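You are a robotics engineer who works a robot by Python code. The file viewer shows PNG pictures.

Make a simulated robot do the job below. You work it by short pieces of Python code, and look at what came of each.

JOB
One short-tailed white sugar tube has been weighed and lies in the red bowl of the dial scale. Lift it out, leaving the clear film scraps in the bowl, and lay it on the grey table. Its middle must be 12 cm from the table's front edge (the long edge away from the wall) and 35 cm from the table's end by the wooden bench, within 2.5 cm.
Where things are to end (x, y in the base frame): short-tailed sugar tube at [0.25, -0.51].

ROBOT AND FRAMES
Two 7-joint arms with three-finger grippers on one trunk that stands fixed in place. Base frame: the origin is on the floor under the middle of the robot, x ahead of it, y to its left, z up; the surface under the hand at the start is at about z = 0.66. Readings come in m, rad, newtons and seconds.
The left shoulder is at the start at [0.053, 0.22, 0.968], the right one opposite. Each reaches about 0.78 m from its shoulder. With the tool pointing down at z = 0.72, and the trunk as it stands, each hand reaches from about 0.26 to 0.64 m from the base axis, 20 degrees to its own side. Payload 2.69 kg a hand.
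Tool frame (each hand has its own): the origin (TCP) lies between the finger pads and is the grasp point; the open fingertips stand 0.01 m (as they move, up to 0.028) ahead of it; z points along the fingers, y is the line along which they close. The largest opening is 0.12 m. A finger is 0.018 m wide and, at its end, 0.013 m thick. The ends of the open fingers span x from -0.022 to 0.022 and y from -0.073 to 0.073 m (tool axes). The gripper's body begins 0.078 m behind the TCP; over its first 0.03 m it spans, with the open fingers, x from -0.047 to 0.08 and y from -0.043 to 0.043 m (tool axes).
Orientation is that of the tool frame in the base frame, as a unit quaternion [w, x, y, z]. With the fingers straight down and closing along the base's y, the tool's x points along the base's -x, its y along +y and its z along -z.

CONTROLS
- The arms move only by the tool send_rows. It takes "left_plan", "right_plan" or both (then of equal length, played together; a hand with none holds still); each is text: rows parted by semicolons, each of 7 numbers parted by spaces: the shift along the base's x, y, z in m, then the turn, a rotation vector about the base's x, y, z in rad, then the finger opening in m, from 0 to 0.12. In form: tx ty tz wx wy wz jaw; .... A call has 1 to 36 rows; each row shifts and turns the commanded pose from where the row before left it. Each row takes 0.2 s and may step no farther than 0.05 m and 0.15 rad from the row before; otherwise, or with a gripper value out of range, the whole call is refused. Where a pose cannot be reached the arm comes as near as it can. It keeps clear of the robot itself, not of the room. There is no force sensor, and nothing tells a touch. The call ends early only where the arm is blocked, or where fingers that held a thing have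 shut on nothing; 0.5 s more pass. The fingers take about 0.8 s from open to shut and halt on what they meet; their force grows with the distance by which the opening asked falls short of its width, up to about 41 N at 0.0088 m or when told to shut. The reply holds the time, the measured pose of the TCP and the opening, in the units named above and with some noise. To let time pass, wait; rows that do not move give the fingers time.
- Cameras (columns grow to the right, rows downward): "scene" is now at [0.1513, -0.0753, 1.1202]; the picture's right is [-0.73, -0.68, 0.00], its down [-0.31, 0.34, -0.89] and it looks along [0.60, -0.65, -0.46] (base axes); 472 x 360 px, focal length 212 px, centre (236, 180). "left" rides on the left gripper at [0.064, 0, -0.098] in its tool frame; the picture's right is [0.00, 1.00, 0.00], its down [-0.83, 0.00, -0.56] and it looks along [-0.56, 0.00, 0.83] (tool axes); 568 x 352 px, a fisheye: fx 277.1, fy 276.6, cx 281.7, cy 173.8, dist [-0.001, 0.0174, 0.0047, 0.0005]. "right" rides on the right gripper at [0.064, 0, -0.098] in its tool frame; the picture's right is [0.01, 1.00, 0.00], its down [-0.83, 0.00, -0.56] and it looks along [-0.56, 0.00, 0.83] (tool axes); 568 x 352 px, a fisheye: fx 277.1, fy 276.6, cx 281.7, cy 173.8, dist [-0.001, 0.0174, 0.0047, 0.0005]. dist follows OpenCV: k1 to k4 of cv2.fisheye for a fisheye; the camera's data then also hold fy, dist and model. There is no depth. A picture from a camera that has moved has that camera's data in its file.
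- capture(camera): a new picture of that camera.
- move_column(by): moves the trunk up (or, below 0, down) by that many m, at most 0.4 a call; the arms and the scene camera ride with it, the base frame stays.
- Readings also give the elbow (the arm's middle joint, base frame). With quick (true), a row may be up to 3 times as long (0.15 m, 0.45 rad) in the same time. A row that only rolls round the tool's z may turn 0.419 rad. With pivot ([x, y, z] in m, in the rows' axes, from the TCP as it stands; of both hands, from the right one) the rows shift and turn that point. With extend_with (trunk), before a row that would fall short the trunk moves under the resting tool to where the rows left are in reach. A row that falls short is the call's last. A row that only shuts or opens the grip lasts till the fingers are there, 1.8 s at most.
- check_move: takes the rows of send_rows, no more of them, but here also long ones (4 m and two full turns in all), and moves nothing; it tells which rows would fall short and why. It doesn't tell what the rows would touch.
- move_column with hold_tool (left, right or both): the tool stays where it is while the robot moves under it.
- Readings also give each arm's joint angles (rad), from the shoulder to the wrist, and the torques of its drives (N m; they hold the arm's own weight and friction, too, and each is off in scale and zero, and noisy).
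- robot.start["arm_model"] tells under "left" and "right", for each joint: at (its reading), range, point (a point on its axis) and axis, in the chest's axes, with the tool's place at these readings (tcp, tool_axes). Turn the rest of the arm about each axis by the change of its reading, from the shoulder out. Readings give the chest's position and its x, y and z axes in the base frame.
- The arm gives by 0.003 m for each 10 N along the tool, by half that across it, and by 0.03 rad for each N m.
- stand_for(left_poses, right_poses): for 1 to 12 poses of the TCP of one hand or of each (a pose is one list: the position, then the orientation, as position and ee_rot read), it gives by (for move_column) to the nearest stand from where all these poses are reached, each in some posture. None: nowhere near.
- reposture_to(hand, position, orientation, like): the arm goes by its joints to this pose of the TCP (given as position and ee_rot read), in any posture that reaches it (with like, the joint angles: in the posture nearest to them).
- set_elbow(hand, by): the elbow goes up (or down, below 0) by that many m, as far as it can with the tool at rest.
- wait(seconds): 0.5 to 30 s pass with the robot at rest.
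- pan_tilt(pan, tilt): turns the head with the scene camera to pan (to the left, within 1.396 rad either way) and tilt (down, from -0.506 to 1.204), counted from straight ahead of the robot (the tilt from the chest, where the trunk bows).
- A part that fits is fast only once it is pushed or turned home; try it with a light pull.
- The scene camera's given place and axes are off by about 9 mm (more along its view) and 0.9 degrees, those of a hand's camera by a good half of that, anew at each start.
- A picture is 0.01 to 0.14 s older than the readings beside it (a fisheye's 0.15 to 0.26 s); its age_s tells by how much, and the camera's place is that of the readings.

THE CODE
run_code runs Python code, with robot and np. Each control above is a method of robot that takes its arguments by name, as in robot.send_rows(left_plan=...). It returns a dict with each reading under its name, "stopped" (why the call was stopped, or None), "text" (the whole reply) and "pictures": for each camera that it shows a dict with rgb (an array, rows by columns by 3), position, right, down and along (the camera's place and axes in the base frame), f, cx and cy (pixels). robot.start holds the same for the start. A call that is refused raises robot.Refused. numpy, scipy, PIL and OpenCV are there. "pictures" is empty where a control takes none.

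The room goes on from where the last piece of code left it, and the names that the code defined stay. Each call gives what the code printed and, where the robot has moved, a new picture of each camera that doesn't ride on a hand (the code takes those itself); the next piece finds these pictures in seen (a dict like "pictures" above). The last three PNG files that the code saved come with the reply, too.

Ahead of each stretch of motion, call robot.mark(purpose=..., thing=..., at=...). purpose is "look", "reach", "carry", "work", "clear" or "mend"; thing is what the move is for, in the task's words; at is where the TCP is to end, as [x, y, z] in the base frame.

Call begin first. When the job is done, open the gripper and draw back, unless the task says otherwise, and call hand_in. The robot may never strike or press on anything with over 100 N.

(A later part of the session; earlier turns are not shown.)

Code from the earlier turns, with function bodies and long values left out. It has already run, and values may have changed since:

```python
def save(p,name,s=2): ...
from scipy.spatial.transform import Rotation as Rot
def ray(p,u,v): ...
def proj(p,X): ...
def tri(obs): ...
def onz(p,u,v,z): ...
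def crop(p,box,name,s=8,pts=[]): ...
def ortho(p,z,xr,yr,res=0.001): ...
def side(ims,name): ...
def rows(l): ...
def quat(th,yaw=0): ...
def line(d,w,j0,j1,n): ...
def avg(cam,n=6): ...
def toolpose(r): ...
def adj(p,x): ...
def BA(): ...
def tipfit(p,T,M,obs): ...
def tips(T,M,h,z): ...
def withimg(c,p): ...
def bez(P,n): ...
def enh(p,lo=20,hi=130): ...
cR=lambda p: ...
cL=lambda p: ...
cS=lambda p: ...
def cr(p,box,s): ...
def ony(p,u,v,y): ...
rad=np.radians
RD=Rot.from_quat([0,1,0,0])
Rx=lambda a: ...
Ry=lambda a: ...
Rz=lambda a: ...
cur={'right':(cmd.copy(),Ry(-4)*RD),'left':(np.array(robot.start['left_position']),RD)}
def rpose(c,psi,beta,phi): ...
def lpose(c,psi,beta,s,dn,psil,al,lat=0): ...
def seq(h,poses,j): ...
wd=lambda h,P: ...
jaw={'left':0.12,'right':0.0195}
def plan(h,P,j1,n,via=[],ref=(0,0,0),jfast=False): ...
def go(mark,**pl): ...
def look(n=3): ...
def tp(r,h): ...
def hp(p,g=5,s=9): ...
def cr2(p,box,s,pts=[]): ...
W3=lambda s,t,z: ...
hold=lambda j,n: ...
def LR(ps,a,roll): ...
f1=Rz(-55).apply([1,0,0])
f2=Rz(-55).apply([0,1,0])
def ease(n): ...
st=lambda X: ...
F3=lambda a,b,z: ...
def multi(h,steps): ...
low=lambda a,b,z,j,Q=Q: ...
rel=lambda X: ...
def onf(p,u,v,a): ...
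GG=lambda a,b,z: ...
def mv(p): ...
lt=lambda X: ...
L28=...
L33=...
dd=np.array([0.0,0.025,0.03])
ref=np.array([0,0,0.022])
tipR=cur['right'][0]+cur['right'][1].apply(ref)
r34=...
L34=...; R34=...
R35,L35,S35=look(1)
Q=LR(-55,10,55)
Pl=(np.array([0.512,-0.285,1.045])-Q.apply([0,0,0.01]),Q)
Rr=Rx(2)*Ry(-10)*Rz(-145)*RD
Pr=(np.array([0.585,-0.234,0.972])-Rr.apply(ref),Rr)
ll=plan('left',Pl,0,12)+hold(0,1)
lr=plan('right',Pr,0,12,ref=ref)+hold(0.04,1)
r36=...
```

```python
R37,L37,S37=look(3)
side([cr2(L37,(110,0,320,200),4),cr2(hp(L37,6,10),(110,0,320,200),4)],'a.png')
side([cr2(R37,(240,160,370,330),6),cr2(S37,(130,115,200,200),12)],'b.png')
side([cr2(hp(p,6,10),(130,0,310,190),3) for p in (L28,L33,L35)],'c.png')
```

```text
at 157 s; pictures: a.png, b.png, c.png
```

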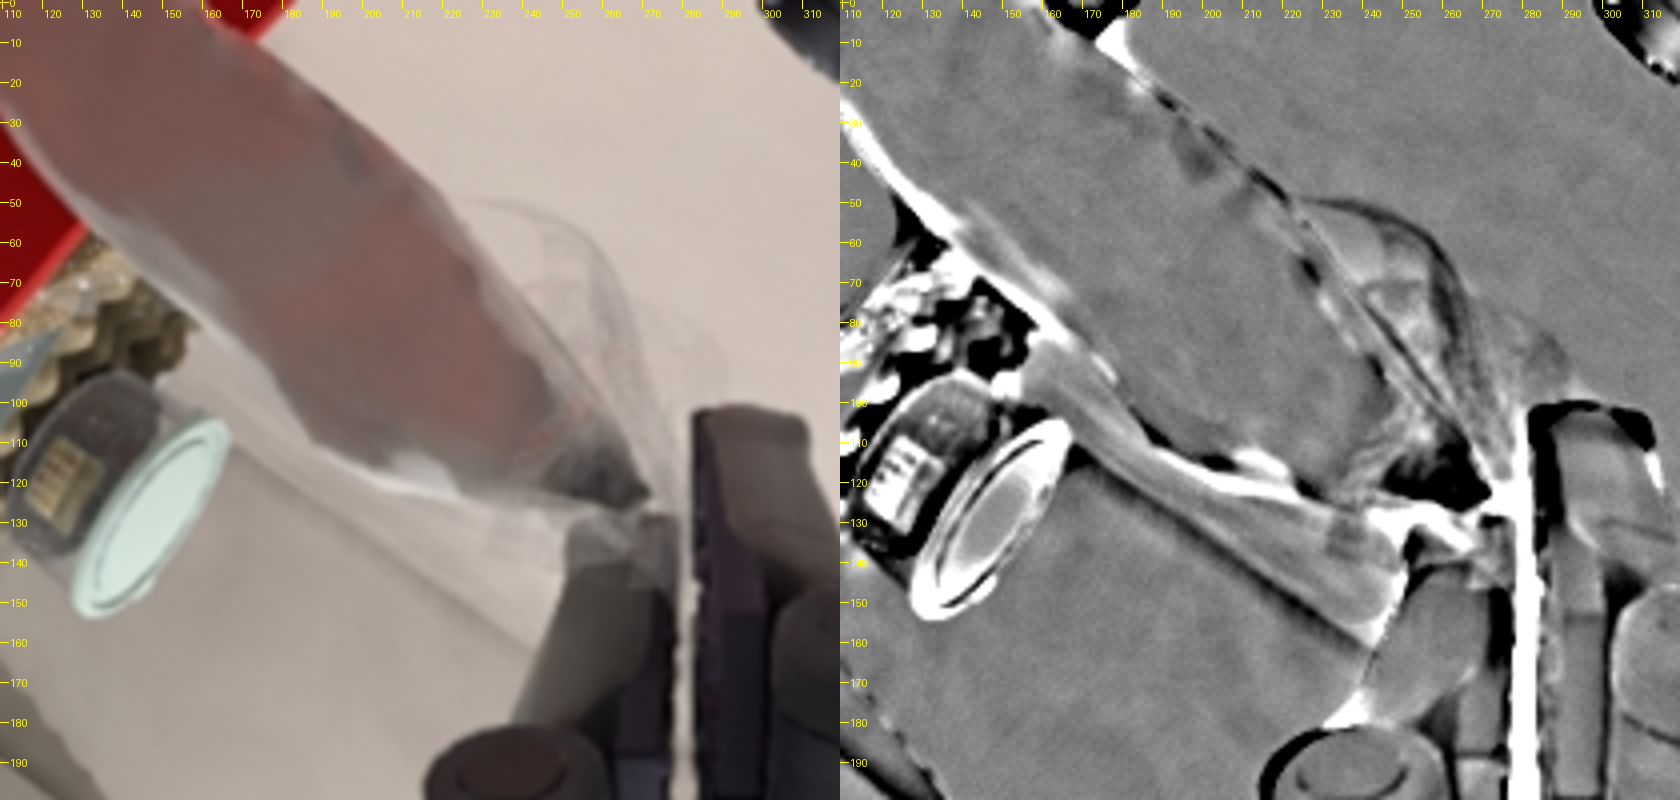

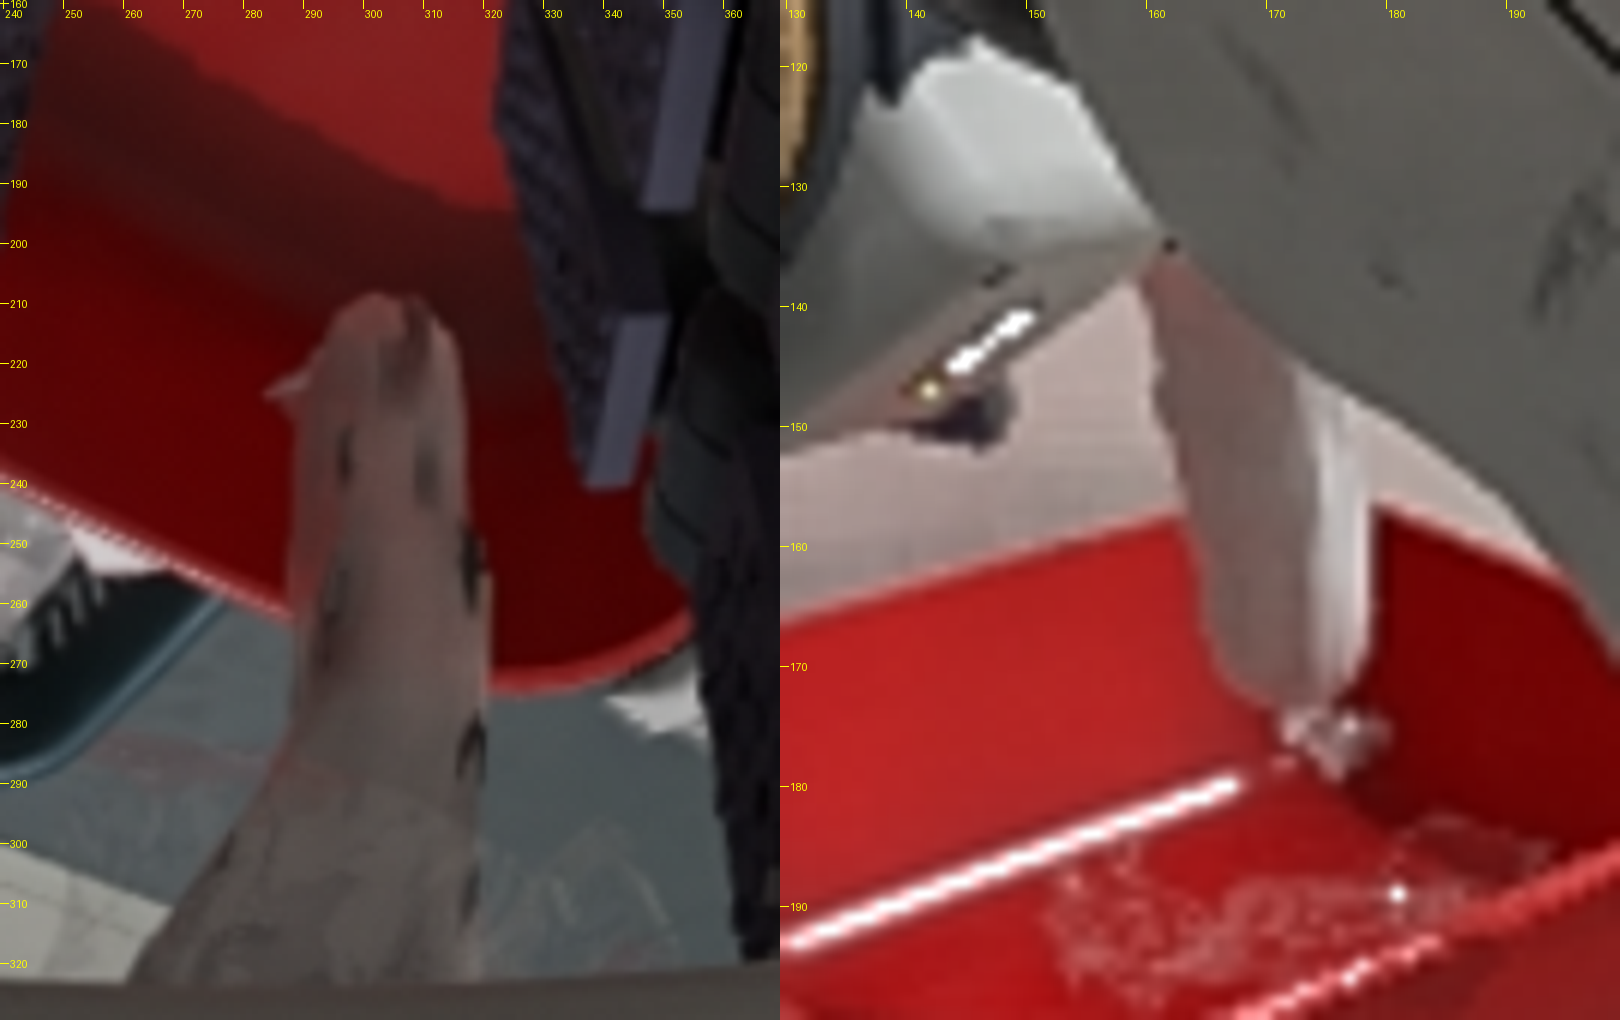

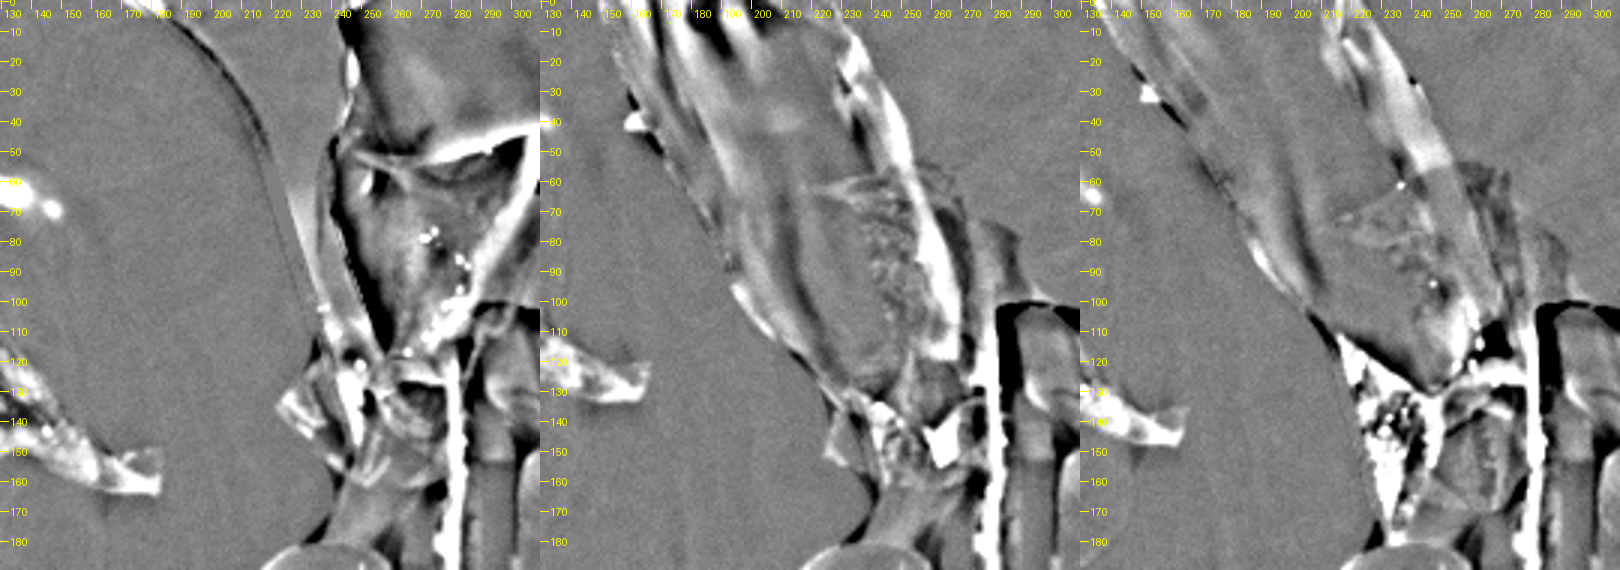

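```python
def handpts(j):
    P=[]
    for x in (-.022,0,.022):
        for z in np.arange(-.078,.03,.013):
            for y in (j/2,j/2+.022): P.append([x,y,z]); P.append([x*.4,-y,z])
    for x in np.linspace(-.047,.03,5):
        for y in np.linspace(-.043,.043,5):
            for z in (-.078,-.11,-.14): P.append([x,y*(1 if x>-.03 else .5),z])
    for y in (-.018,.018):
        for x,z in ((.08,-.09),(.088,-.115),(.05,-.105)): P.append([x,y,z])
    return np.array(P)
def traj(h,l):
    p,Rr=cur[h]; o=[]
    for x in l: p=p+np.array(x[:3]); Rr=Rot.from_rotvec(x[3:6])*Rr; o.append((p,Rr,x[6]))
    return o
Q=LR(-55,10,10); pinch=np.array([0.52,-0.25,1.07]); Pl=(pinch-Q.apply([0,0,0.01]),Q)
Rg=LR(45,15,180); print(Rg.as_matrix().round(2))
tube=pinch+0.012*f1
Pg=(np.array([*tube[:2],0.97]),Rg); Pp=(Pg[0]-Rg.apply([0,0,0.075]),Rg)
p=cur['left'][0]
ll=plan('left',Pl,0,8,via=[p-0.035*f1])+hold(0,14)
p=cur['right'][0]
lr=hold(0.04,2)+plan('right',Pp,0.045,20,via=[[0.63,-0.30,0.99],[0.56,-0.39,0.99]])
for (a,A,_),(b,B,j) in zip(traj('left',ll),traj('right',lr)):
    t0=a+A.apply([0,0,0.022]); T=np.array([t0-[0,0,z] for z in np.arange(0,.15,.01)]); Hs=b+B.apply(handpts(j))
    print(b.round(3),round(np.min(np.linalg.norm(Hs[:,None]-T[None],axis=2)),3),round(Hs[:,2].min(),3),round(wd('right',(b,B)),3))
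print(robot.check_move(left_plan=rows(ll),right_plan=rows(lr))['text'])
```

```text
[[ 0.18  0.71  0.68]
 [ 0.18 -0.71  0.68]
 [ 0.97  0.   -0.26]]
[ 0.581 -0.235  0.994] 0.034 0.964 0.547
[ 0.581 -0.235  0.994] 0.033 0.964 0.547
[ 0.582 -0.237  0.994] 0.029 0.964 0.547
[ 0.586 -0.241  0.993] 0.019 0.963 0.545
[ 0.59  -0.25   0.993] 0.008 0.963 0.542
[ 0.595 -0.262  0.992] 0.009 0.962 0.537
[ 0.597 -0.275  0.992] 0.012 0.96 0.532
[ 0.597 -0.288  0.991] 0.019 0.959 0.526
[ 0.595 -0.3    0.991] 0.029 0.958 0.518
[ 0.59  -0.312  0.991] 0.036 0.957 0.51
[ 0.582 -0.323  0.99 ] 0.041 0.957 0.5
[ 0.573 -0.332  0.99 ] 0.042 0.956 0.489
[ 0.562 -0.338  0.99 ] 0.039 0.956 0.477
[ 0.549 -0.341  0.99 ] 0.035 0.956 0.464
[ 0.536 -0.342  0.99 ] 0.032 0.957 0.45
[ 0.524 -0.34   0.99 ] 0.032 0.957 0.435
[ 0.511 -0.335  0.99 ] 0.036 0.958 0.42
[ 0.5  -0.33  0.99] 0.041 0.959 0.406
[ 0.489 -0.322  0.99 ] 0.043 0.96 0.391
[ 0.482 -0.316  0.989] 0.047 0.961 0.381
[ 0.477 -0.313  0.989] 0.049 0.961 0.374
[ 0.476 -0.311  0.989] 0.048 0.961 0.372
every row is in reach
at 159 s; pictures: scene
```

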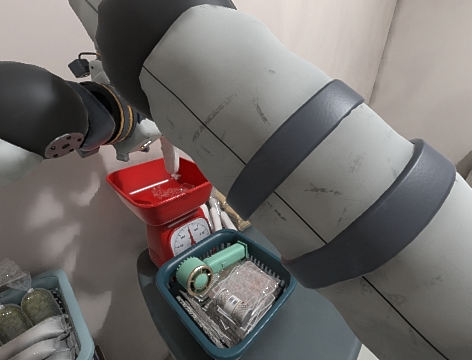

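```python
p=cur['left'][0]
P1=(p-0.03*f1-0.005*f2+[0,0,0.005],LR(-55,10,35))
la=multi('left',[(P1,0,5),(P1,0,5),(Pl,0,11)]); ll=la+hold(0,2)
lr=hold(0.04,3)+plan('right',Pp,0.045,20,via=[[0.635,-0.30,0.99],[0.56,-0.39,0.99]])
mn=[]
for (a,A,_),(b,B,j) in zip(traj('left',ll),traj('right',lr)):
    t0=a+A.apply([0,0,0.022]); T=np.array([t0-[0,0,z] for z in np.arange(0,.15,.01)]); Hs=b+B.apply(handpts(j))
    mn.append(round(np.min(np.linalg.norm(Hs[:,None]-T[None],axis=2)),3))
print(min(mn))
if min(mn)>0.025:
    r38=go(dict(purpose='mend',thing='short-tailed sugar tube, to grip it anew',at=Pg[0].round(3).tolist()),right=lr,left=ll)
    if r38:
        R38,L38,S38=look(1); save(R38,'a.png',2); save(L38,'b.png',2); crop(S38,(80,60,240,230),'c.png',6)
```

```text
0.026
every row is in reach
left [ 0.5144 -0.2419  1.0717] [0.5143, -0.2402, 1.072] [0.595, 0.412, 0.644, -0.247] 0.0013 [2.021, -0.099, 2.108, 1.415, -2.386, -0.859, 0.424]
right [ 0.4757 -0.3111  0.9894] [0.4759, -0.3114, 0.988] [-0.232, 0.732, 0.307, 0.562] 0.0428 [2.941, -0.002, -0.974, 1.902, 1.728, -1.808, 0.805]
stopped None 165.9 [0.0349, -0.0003, 0.9778]
at 166 s; pictures: scene, a.png, b.png, c.png
```

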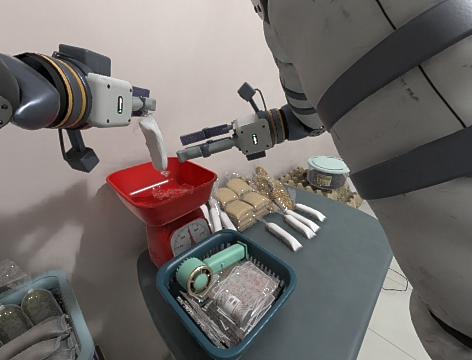

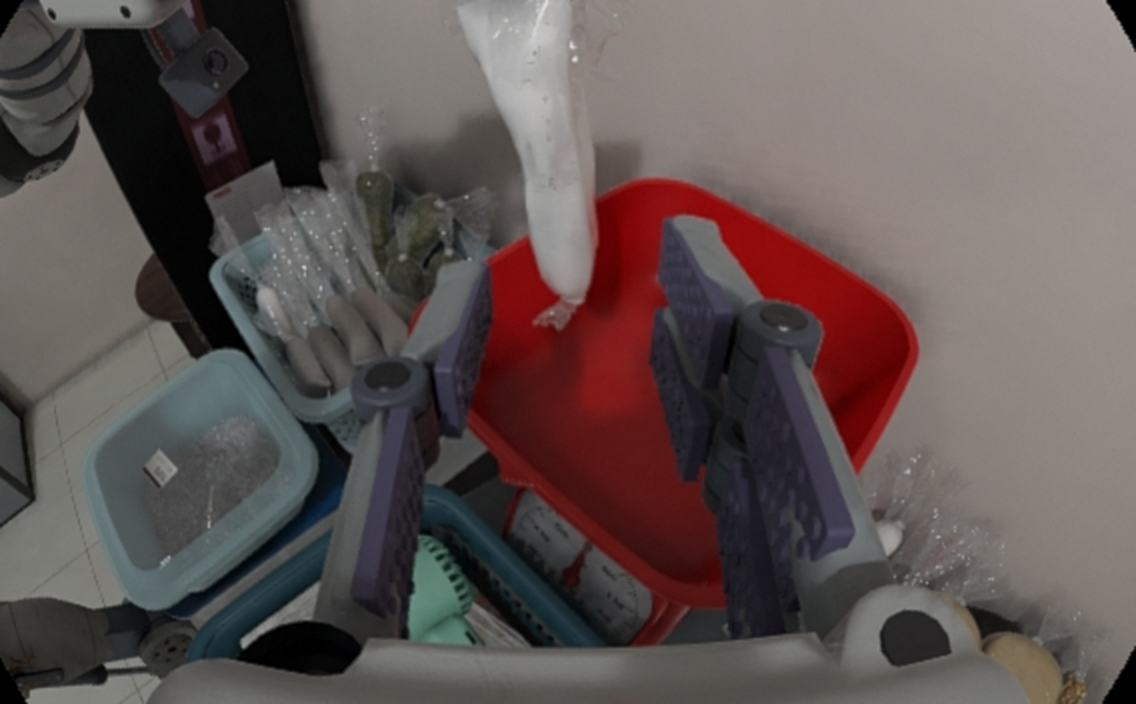

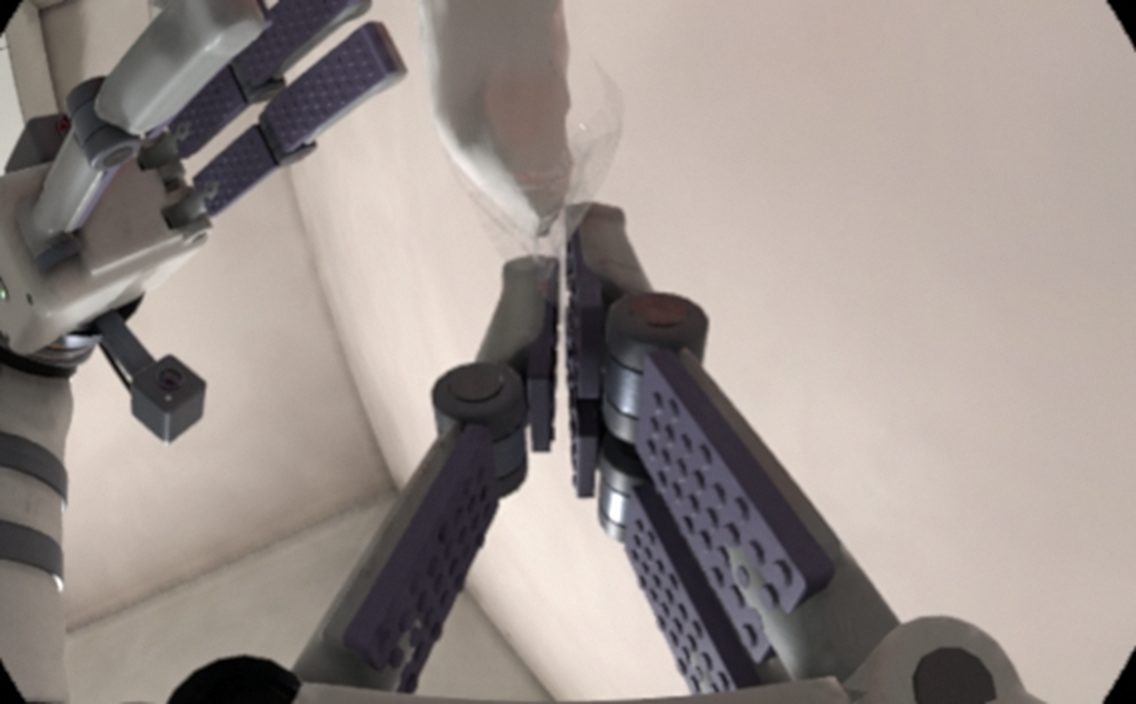

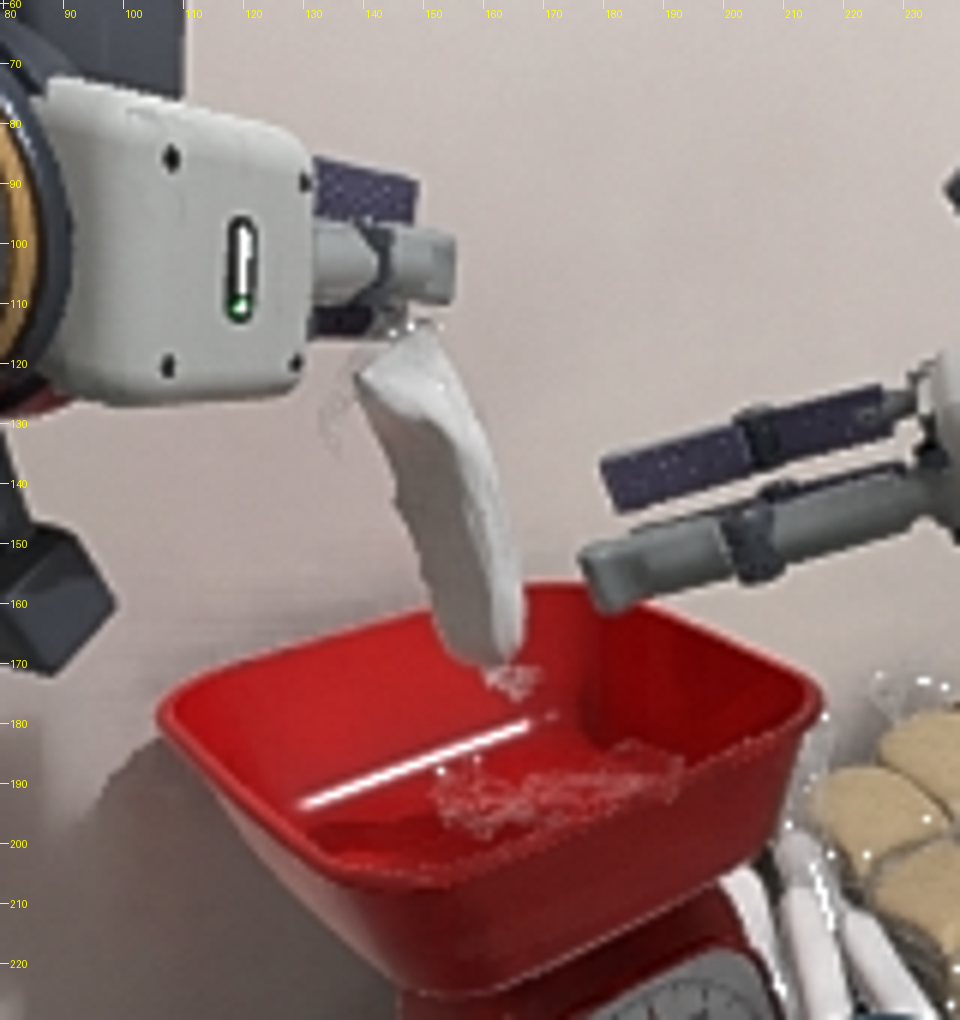

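```python
R39,L39,S39=look(2)
side([cr2(R39,(215,0,335,170),7),cr2(hp(R39,7,6),(215,0,335,170),7)],'a.png')
side([cr2(L39,(190,0,330,170),6),cr2(hp(L39,7,8),(190,0,330,170),6)],'b.png')
crop(S39,(120,90,190,185),'c.png',11)
```

```text
at 168 s; pictures: a.png, b.png, c.png
```

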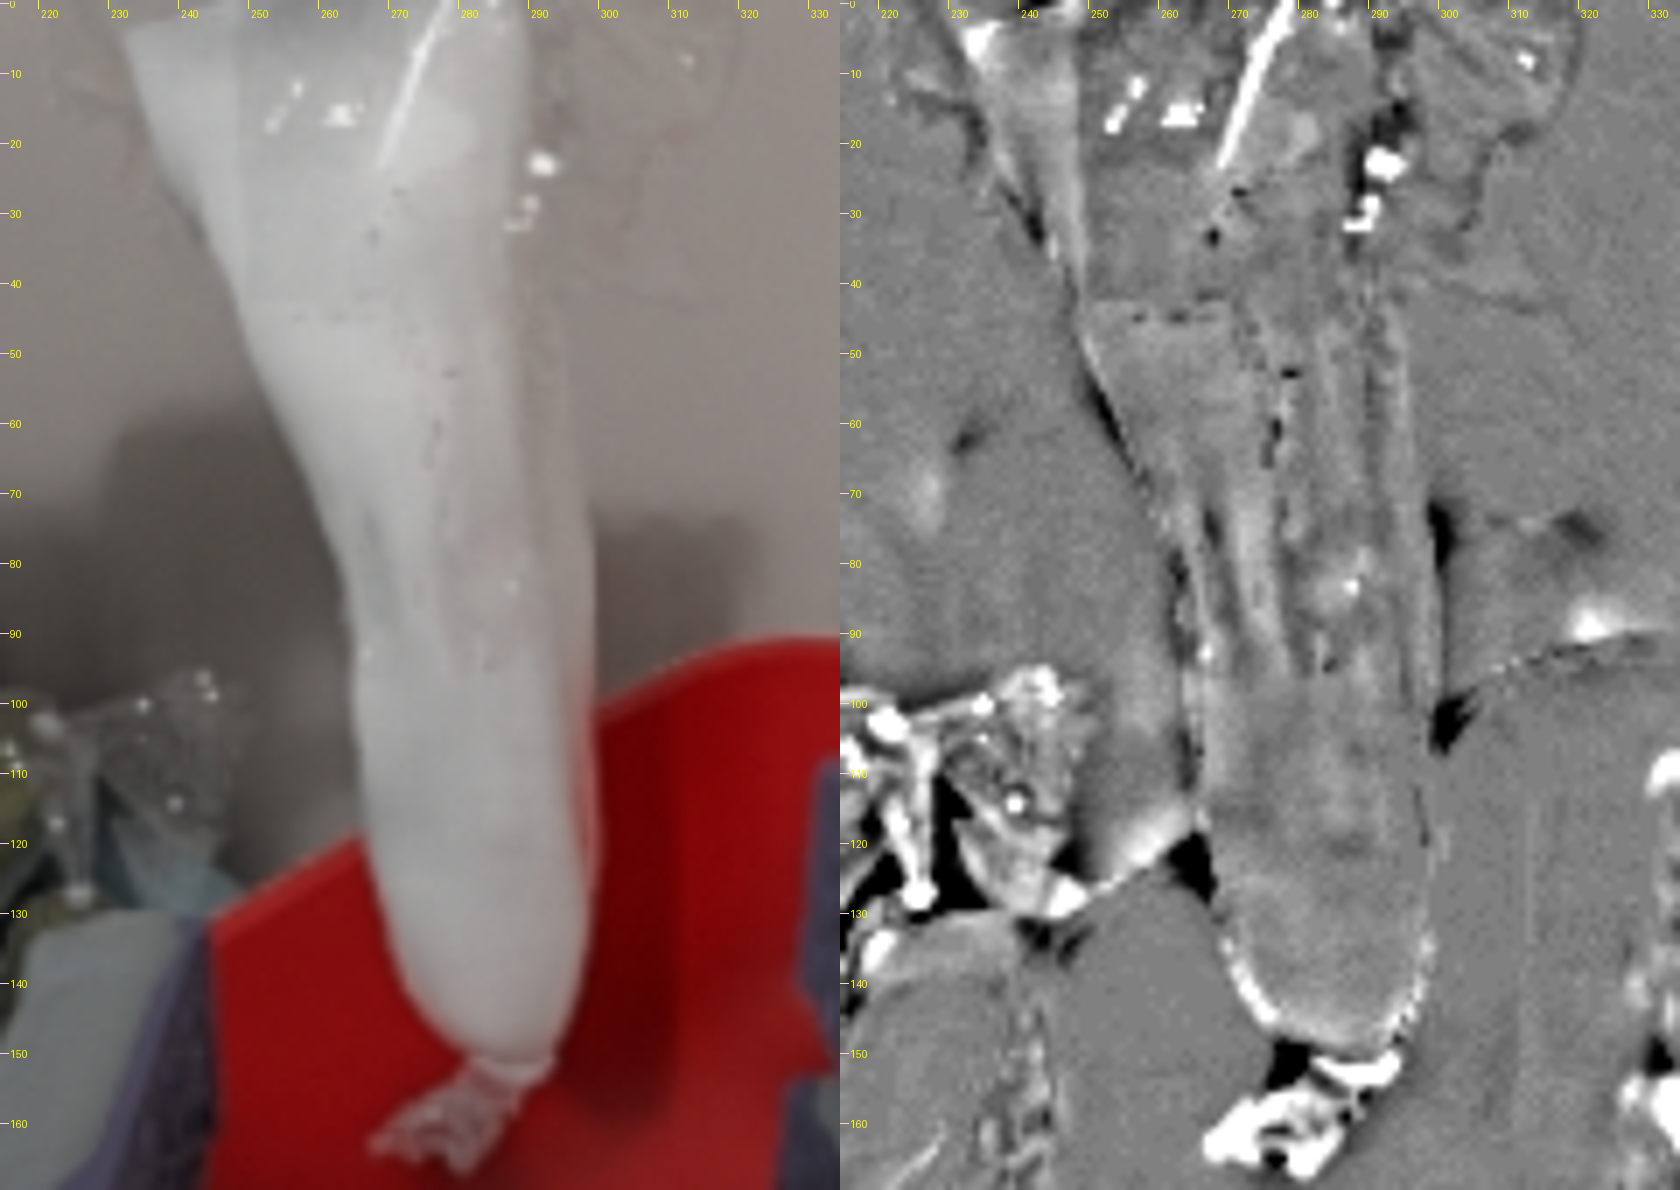

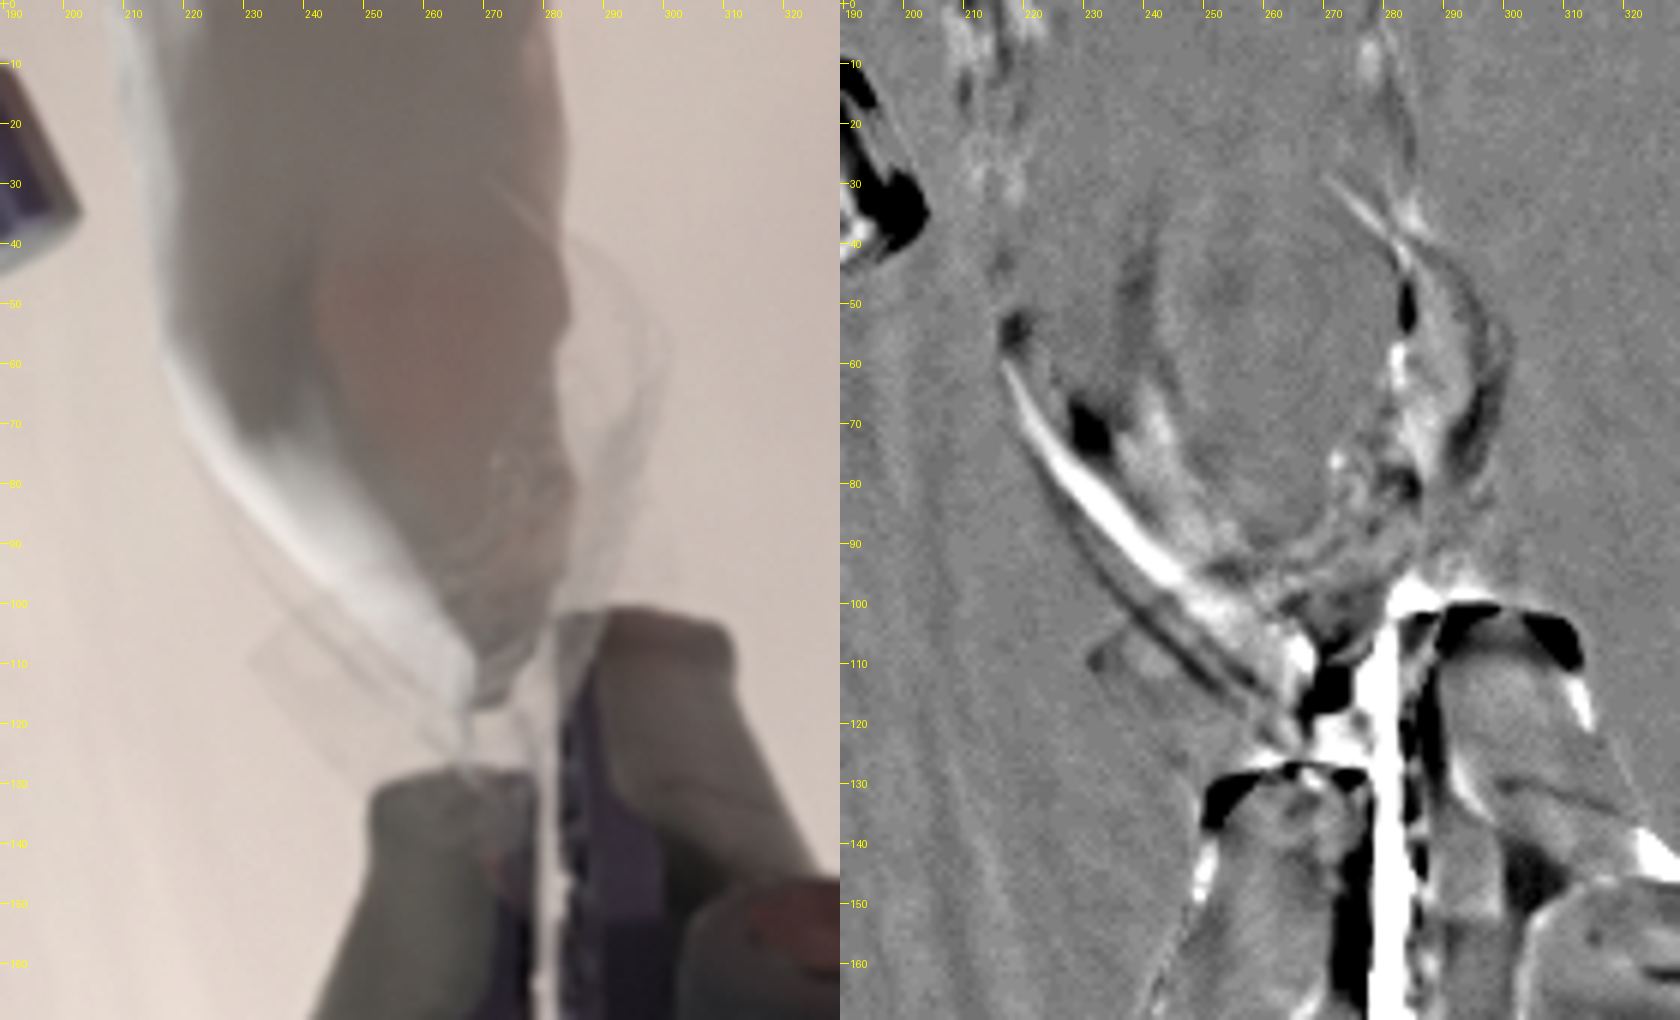

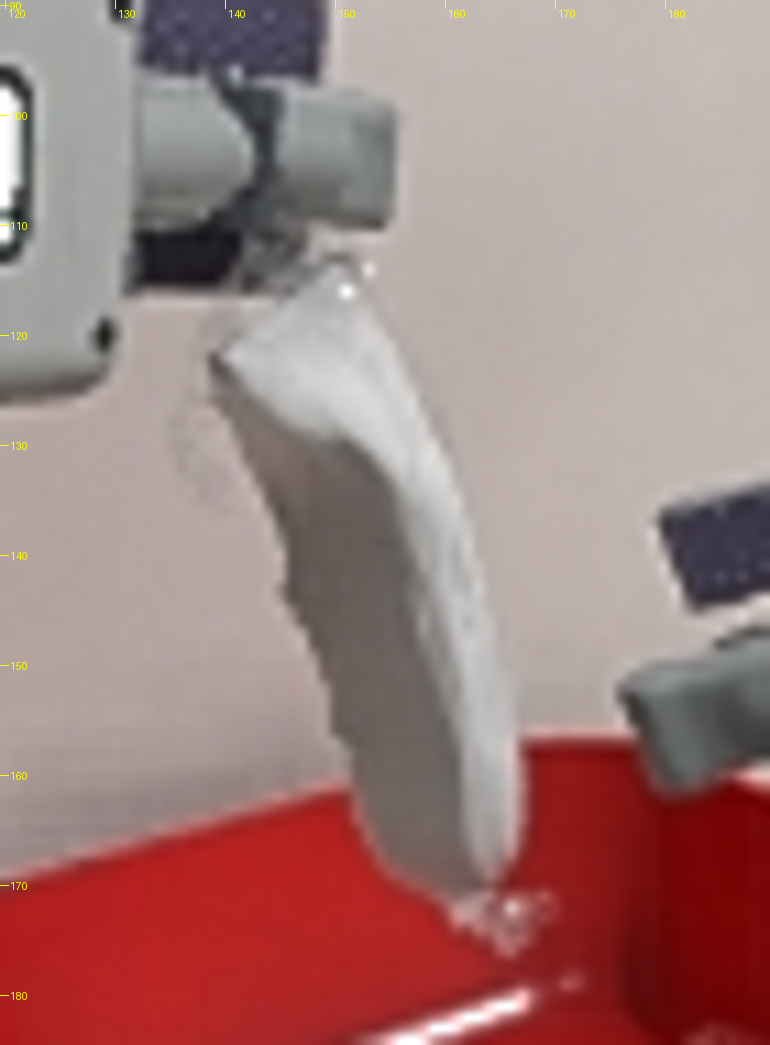

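```python
pr,pl,ps=look(40)
print(cur, jaw)
save(pr,'R40.png',2); save(pl,'L40.png',2); save(ps,'S40.png',2)
```

```text
{'right': (array([ 0.47565696, -0.31105578,  0.98941143]), Rotation.from_matrix(array([[ 1.83012702e-01,  7.07106781e-01,  6.83012702e-01],
                            [ 1.83012702e-01, -7.07106781e-01,  6.83012702e-01],
                            [ 9.65925826e-01,  7.77156117e-16, -2.58819045e-01]]))), 'left': (array([ 0.51435137, -0.24193293,  1.07173648]), Rotation.from_matrix(array([[ 0.04415691,  0.82400273,  0.56486252],
                            [ 0.23968375,  0.54016206, -0.80670728],
                            [-0.96984631,  0.17101007, -0.17364818]])))} {'left': 0, 'right': np.float64(0.045)}
at 174 s; pictures: R40.png, L40.png, S40.png
```

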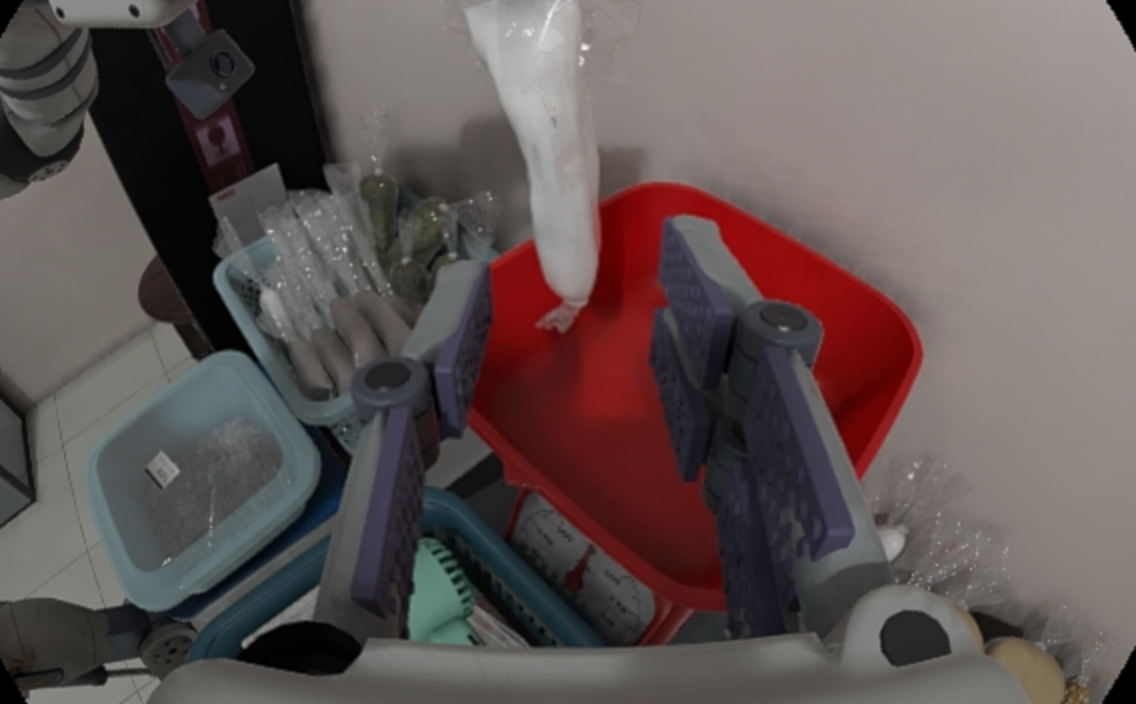

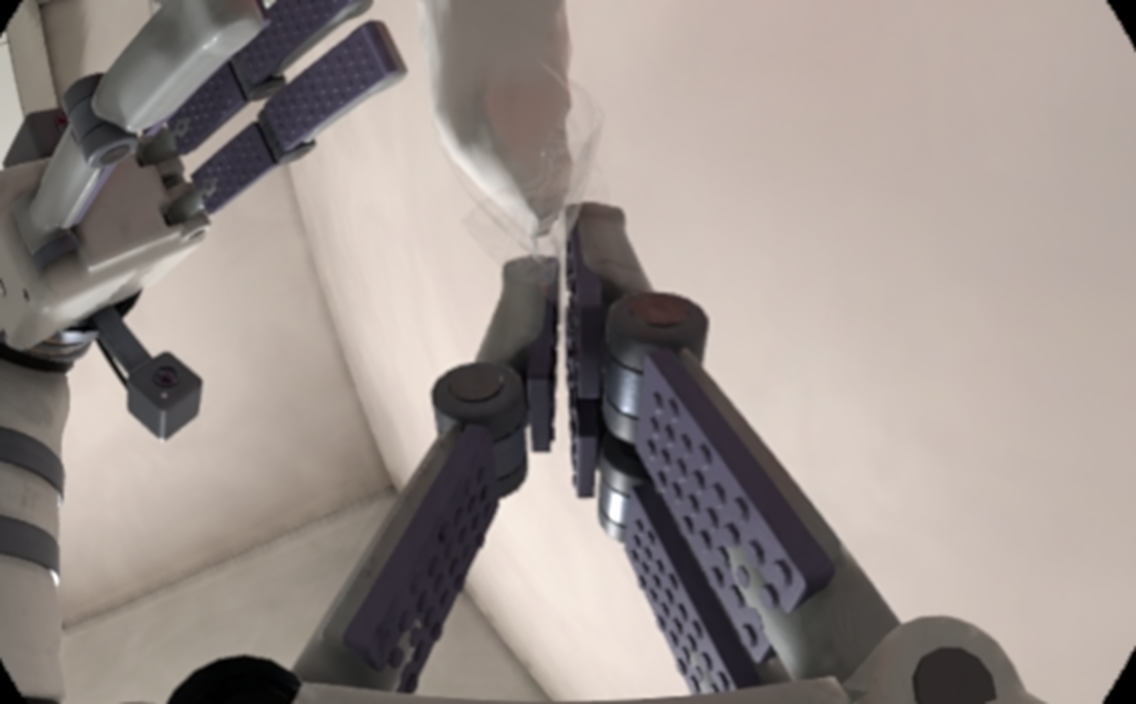

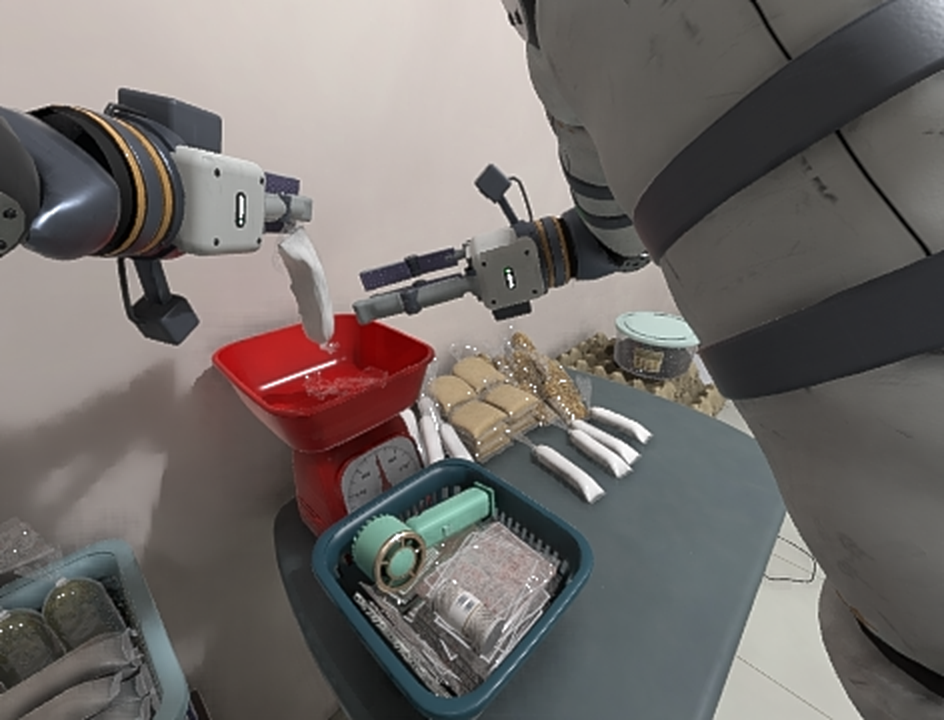

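```python
print('knot',tri([(pr,287,152),(ps,162,172)]))
print('seam near',tri([(pr,232,4),(ps,139,122)]))
print('seam near2',tri([(pr,232,4),(ps,150,113)]))
crop(pr,(215,0,345,180),'a.png',6)
crop(ps,(120,90,200,190),'b.png',10)
q=dict(pr); 
crop(hp(pr,8,4),(215,0,345,180),'c.png',6)
```

```text
knot (array([ 0.5266, -0.262 ,  0.9359]), [array([ 0.4, -3.9]), array([1.1, 1. ])])
seam near (array([ 0.5117, -0.2278,  1.0425]), [array([ 0.2, -2.2]), array([0.3, 0.8])])
seam near2 (array([ 0.5005, -0.2446,  1.0517]), [array([  0.6, -10.7]), array([1.4, 3.6])])
at 174 s; pictures: a.png, b.png, c.png
```

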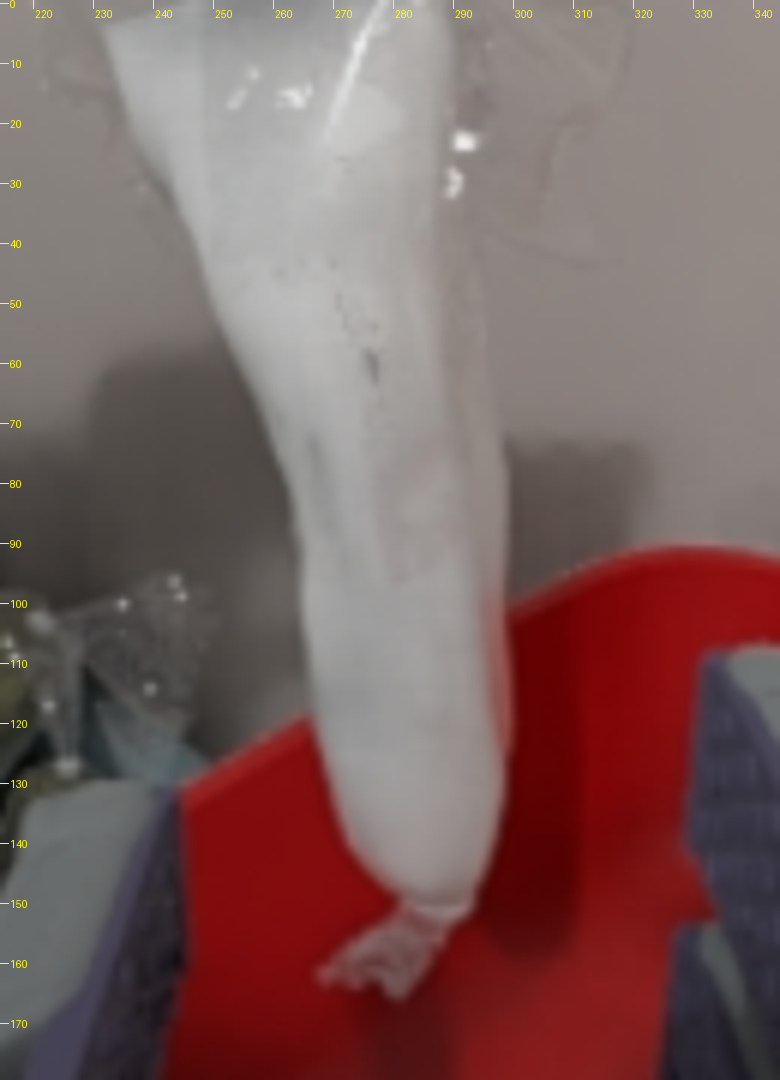

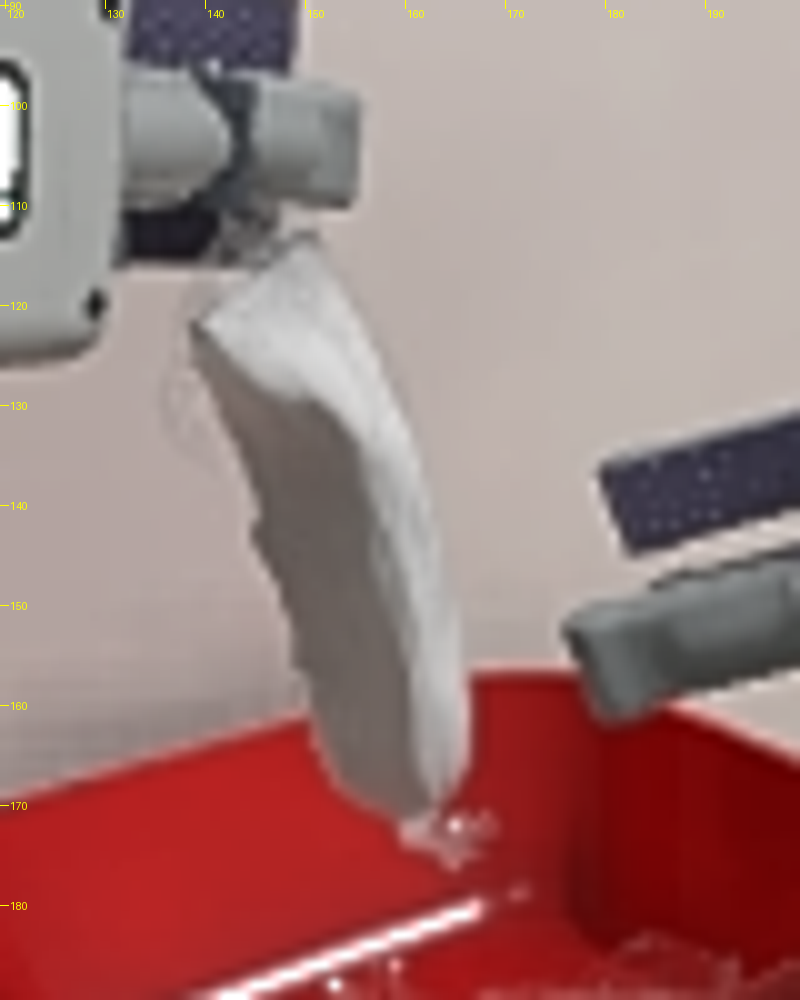

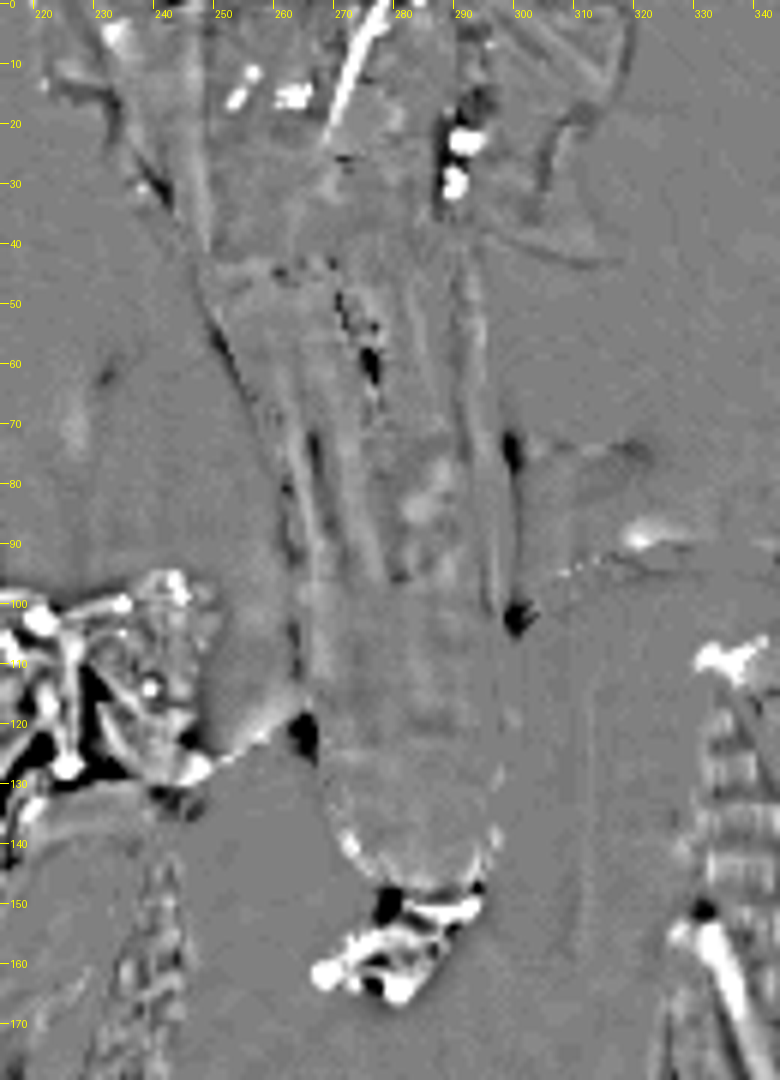

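```python
for a,b in [((282,95),(164,150)),((282,105),(157.5,155)),((282,118),(158,160)),((283,130),(159,165)),((282,110),(166,158)),((282,100),(150,158))]:
    print(a,b,tri([(pr,*a),(ps,*b)]))
Rg=cur['right'][1]
for d in (0.06,0.07,0.075,0.08):
    P=cur['right'][0]+Rg.apply([0,0,d]); print(d,P.round(4),proj(pr,P).round(1),proj(ps,P).round(1))
```

```text
(282, 95) (164, 150) (array([ 0.5165, -0.265 ,  0.9874]), [array([-0.4,  2.8]), array([-0.6, -0.8])])
(282, 105) (157.5, 155) (array([ 0.5255, -0.2566,  0.9748]), [array([ 0.2, -1.6]), array([0.4, 0.5])])
(282, 118) (158, 160) (array([ 0.5259, -0.2565,  0.9641]), [array([ 0.3, -2.4]), array([0.6, 0.7])])
(283, 130) (159, 165) (array([ 0.5265, -0.2572,  0.9533]), [array([ 0.3, -2.4]), array([0.7, 0.7])])
(282, 110) (166, 158) (array([ 0.5162, -0.2651,  0.9734]), [array([-0.9,  6.1]), array([-1.4, -1.7])])
(282, 100) (150, 158) (array([ 0.5363, -0.2459,  0.9689]), [array([ 0.2, -1.4]), array([0.4, 0.4])])
0.06 [ 0.5166 -0.2701  0.9739] [287.1 118.6] [166.8 155.3]
0.07 [ 0.5235 -0.2632  0.9713] [286.9 112.9] [161.9 156.6]
0.075 [ 0.5269 -0.2598  0.97  ] [286.8 110.3] [159.5 157.3]
0.08 [ 0.5303 -0.2564  0.9687] [286.7 107.8] [157.  157.9]
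at 174 s; pictures: none, as the robot has not moved
```

```python
Pg=np.array([0.5235,-0.259,0.967])
r=go(dict(purpose='mend',thing='short-tailed sugar tube',at=list(Pg)),right=plan('right',(Pg,Rg),0.04,7))
pr,pl,ps=look(6)
save(pr,'R41.png',2); save(pl,'L41.png',2); crop(ps,(110,80,230,200),'S41.png',8)
print({k:v for k,v in r.items() if 'torque' in k})
```

```text
every row is in reach
left [ 0.5144 -0.2419  1.0717] [0.5144, -0.2404, 1.0719] [0.594, 0.411, 0.645, -0.248] 0.0013 [2.023, -0.099, 2.11, 1.414, -2.384, -0.859, 0.426]
right [ 0.5235 -0.259   0.967 ] [0.5232, -0.2591, 0.9671] [-0.232, 0.732, 0.307, 0.562] 0.04 [2.875, -0.106, -0.831, 1.88, 1.892, -1.696, 0.841]
stopped None 177.4 [0.035, 0.0006, 0.9767]
{'left_joint torques': [14.08, 0.23, 7.38, 1.94, -0.62, 1.36, 0.09], 'right_joint torques': [11.72, -1.56, -3.12, -4.35, 0.61, -1.04, 0.01]}
at 178 s; pictures: scene, R41.png, L41.png, S41.png
```

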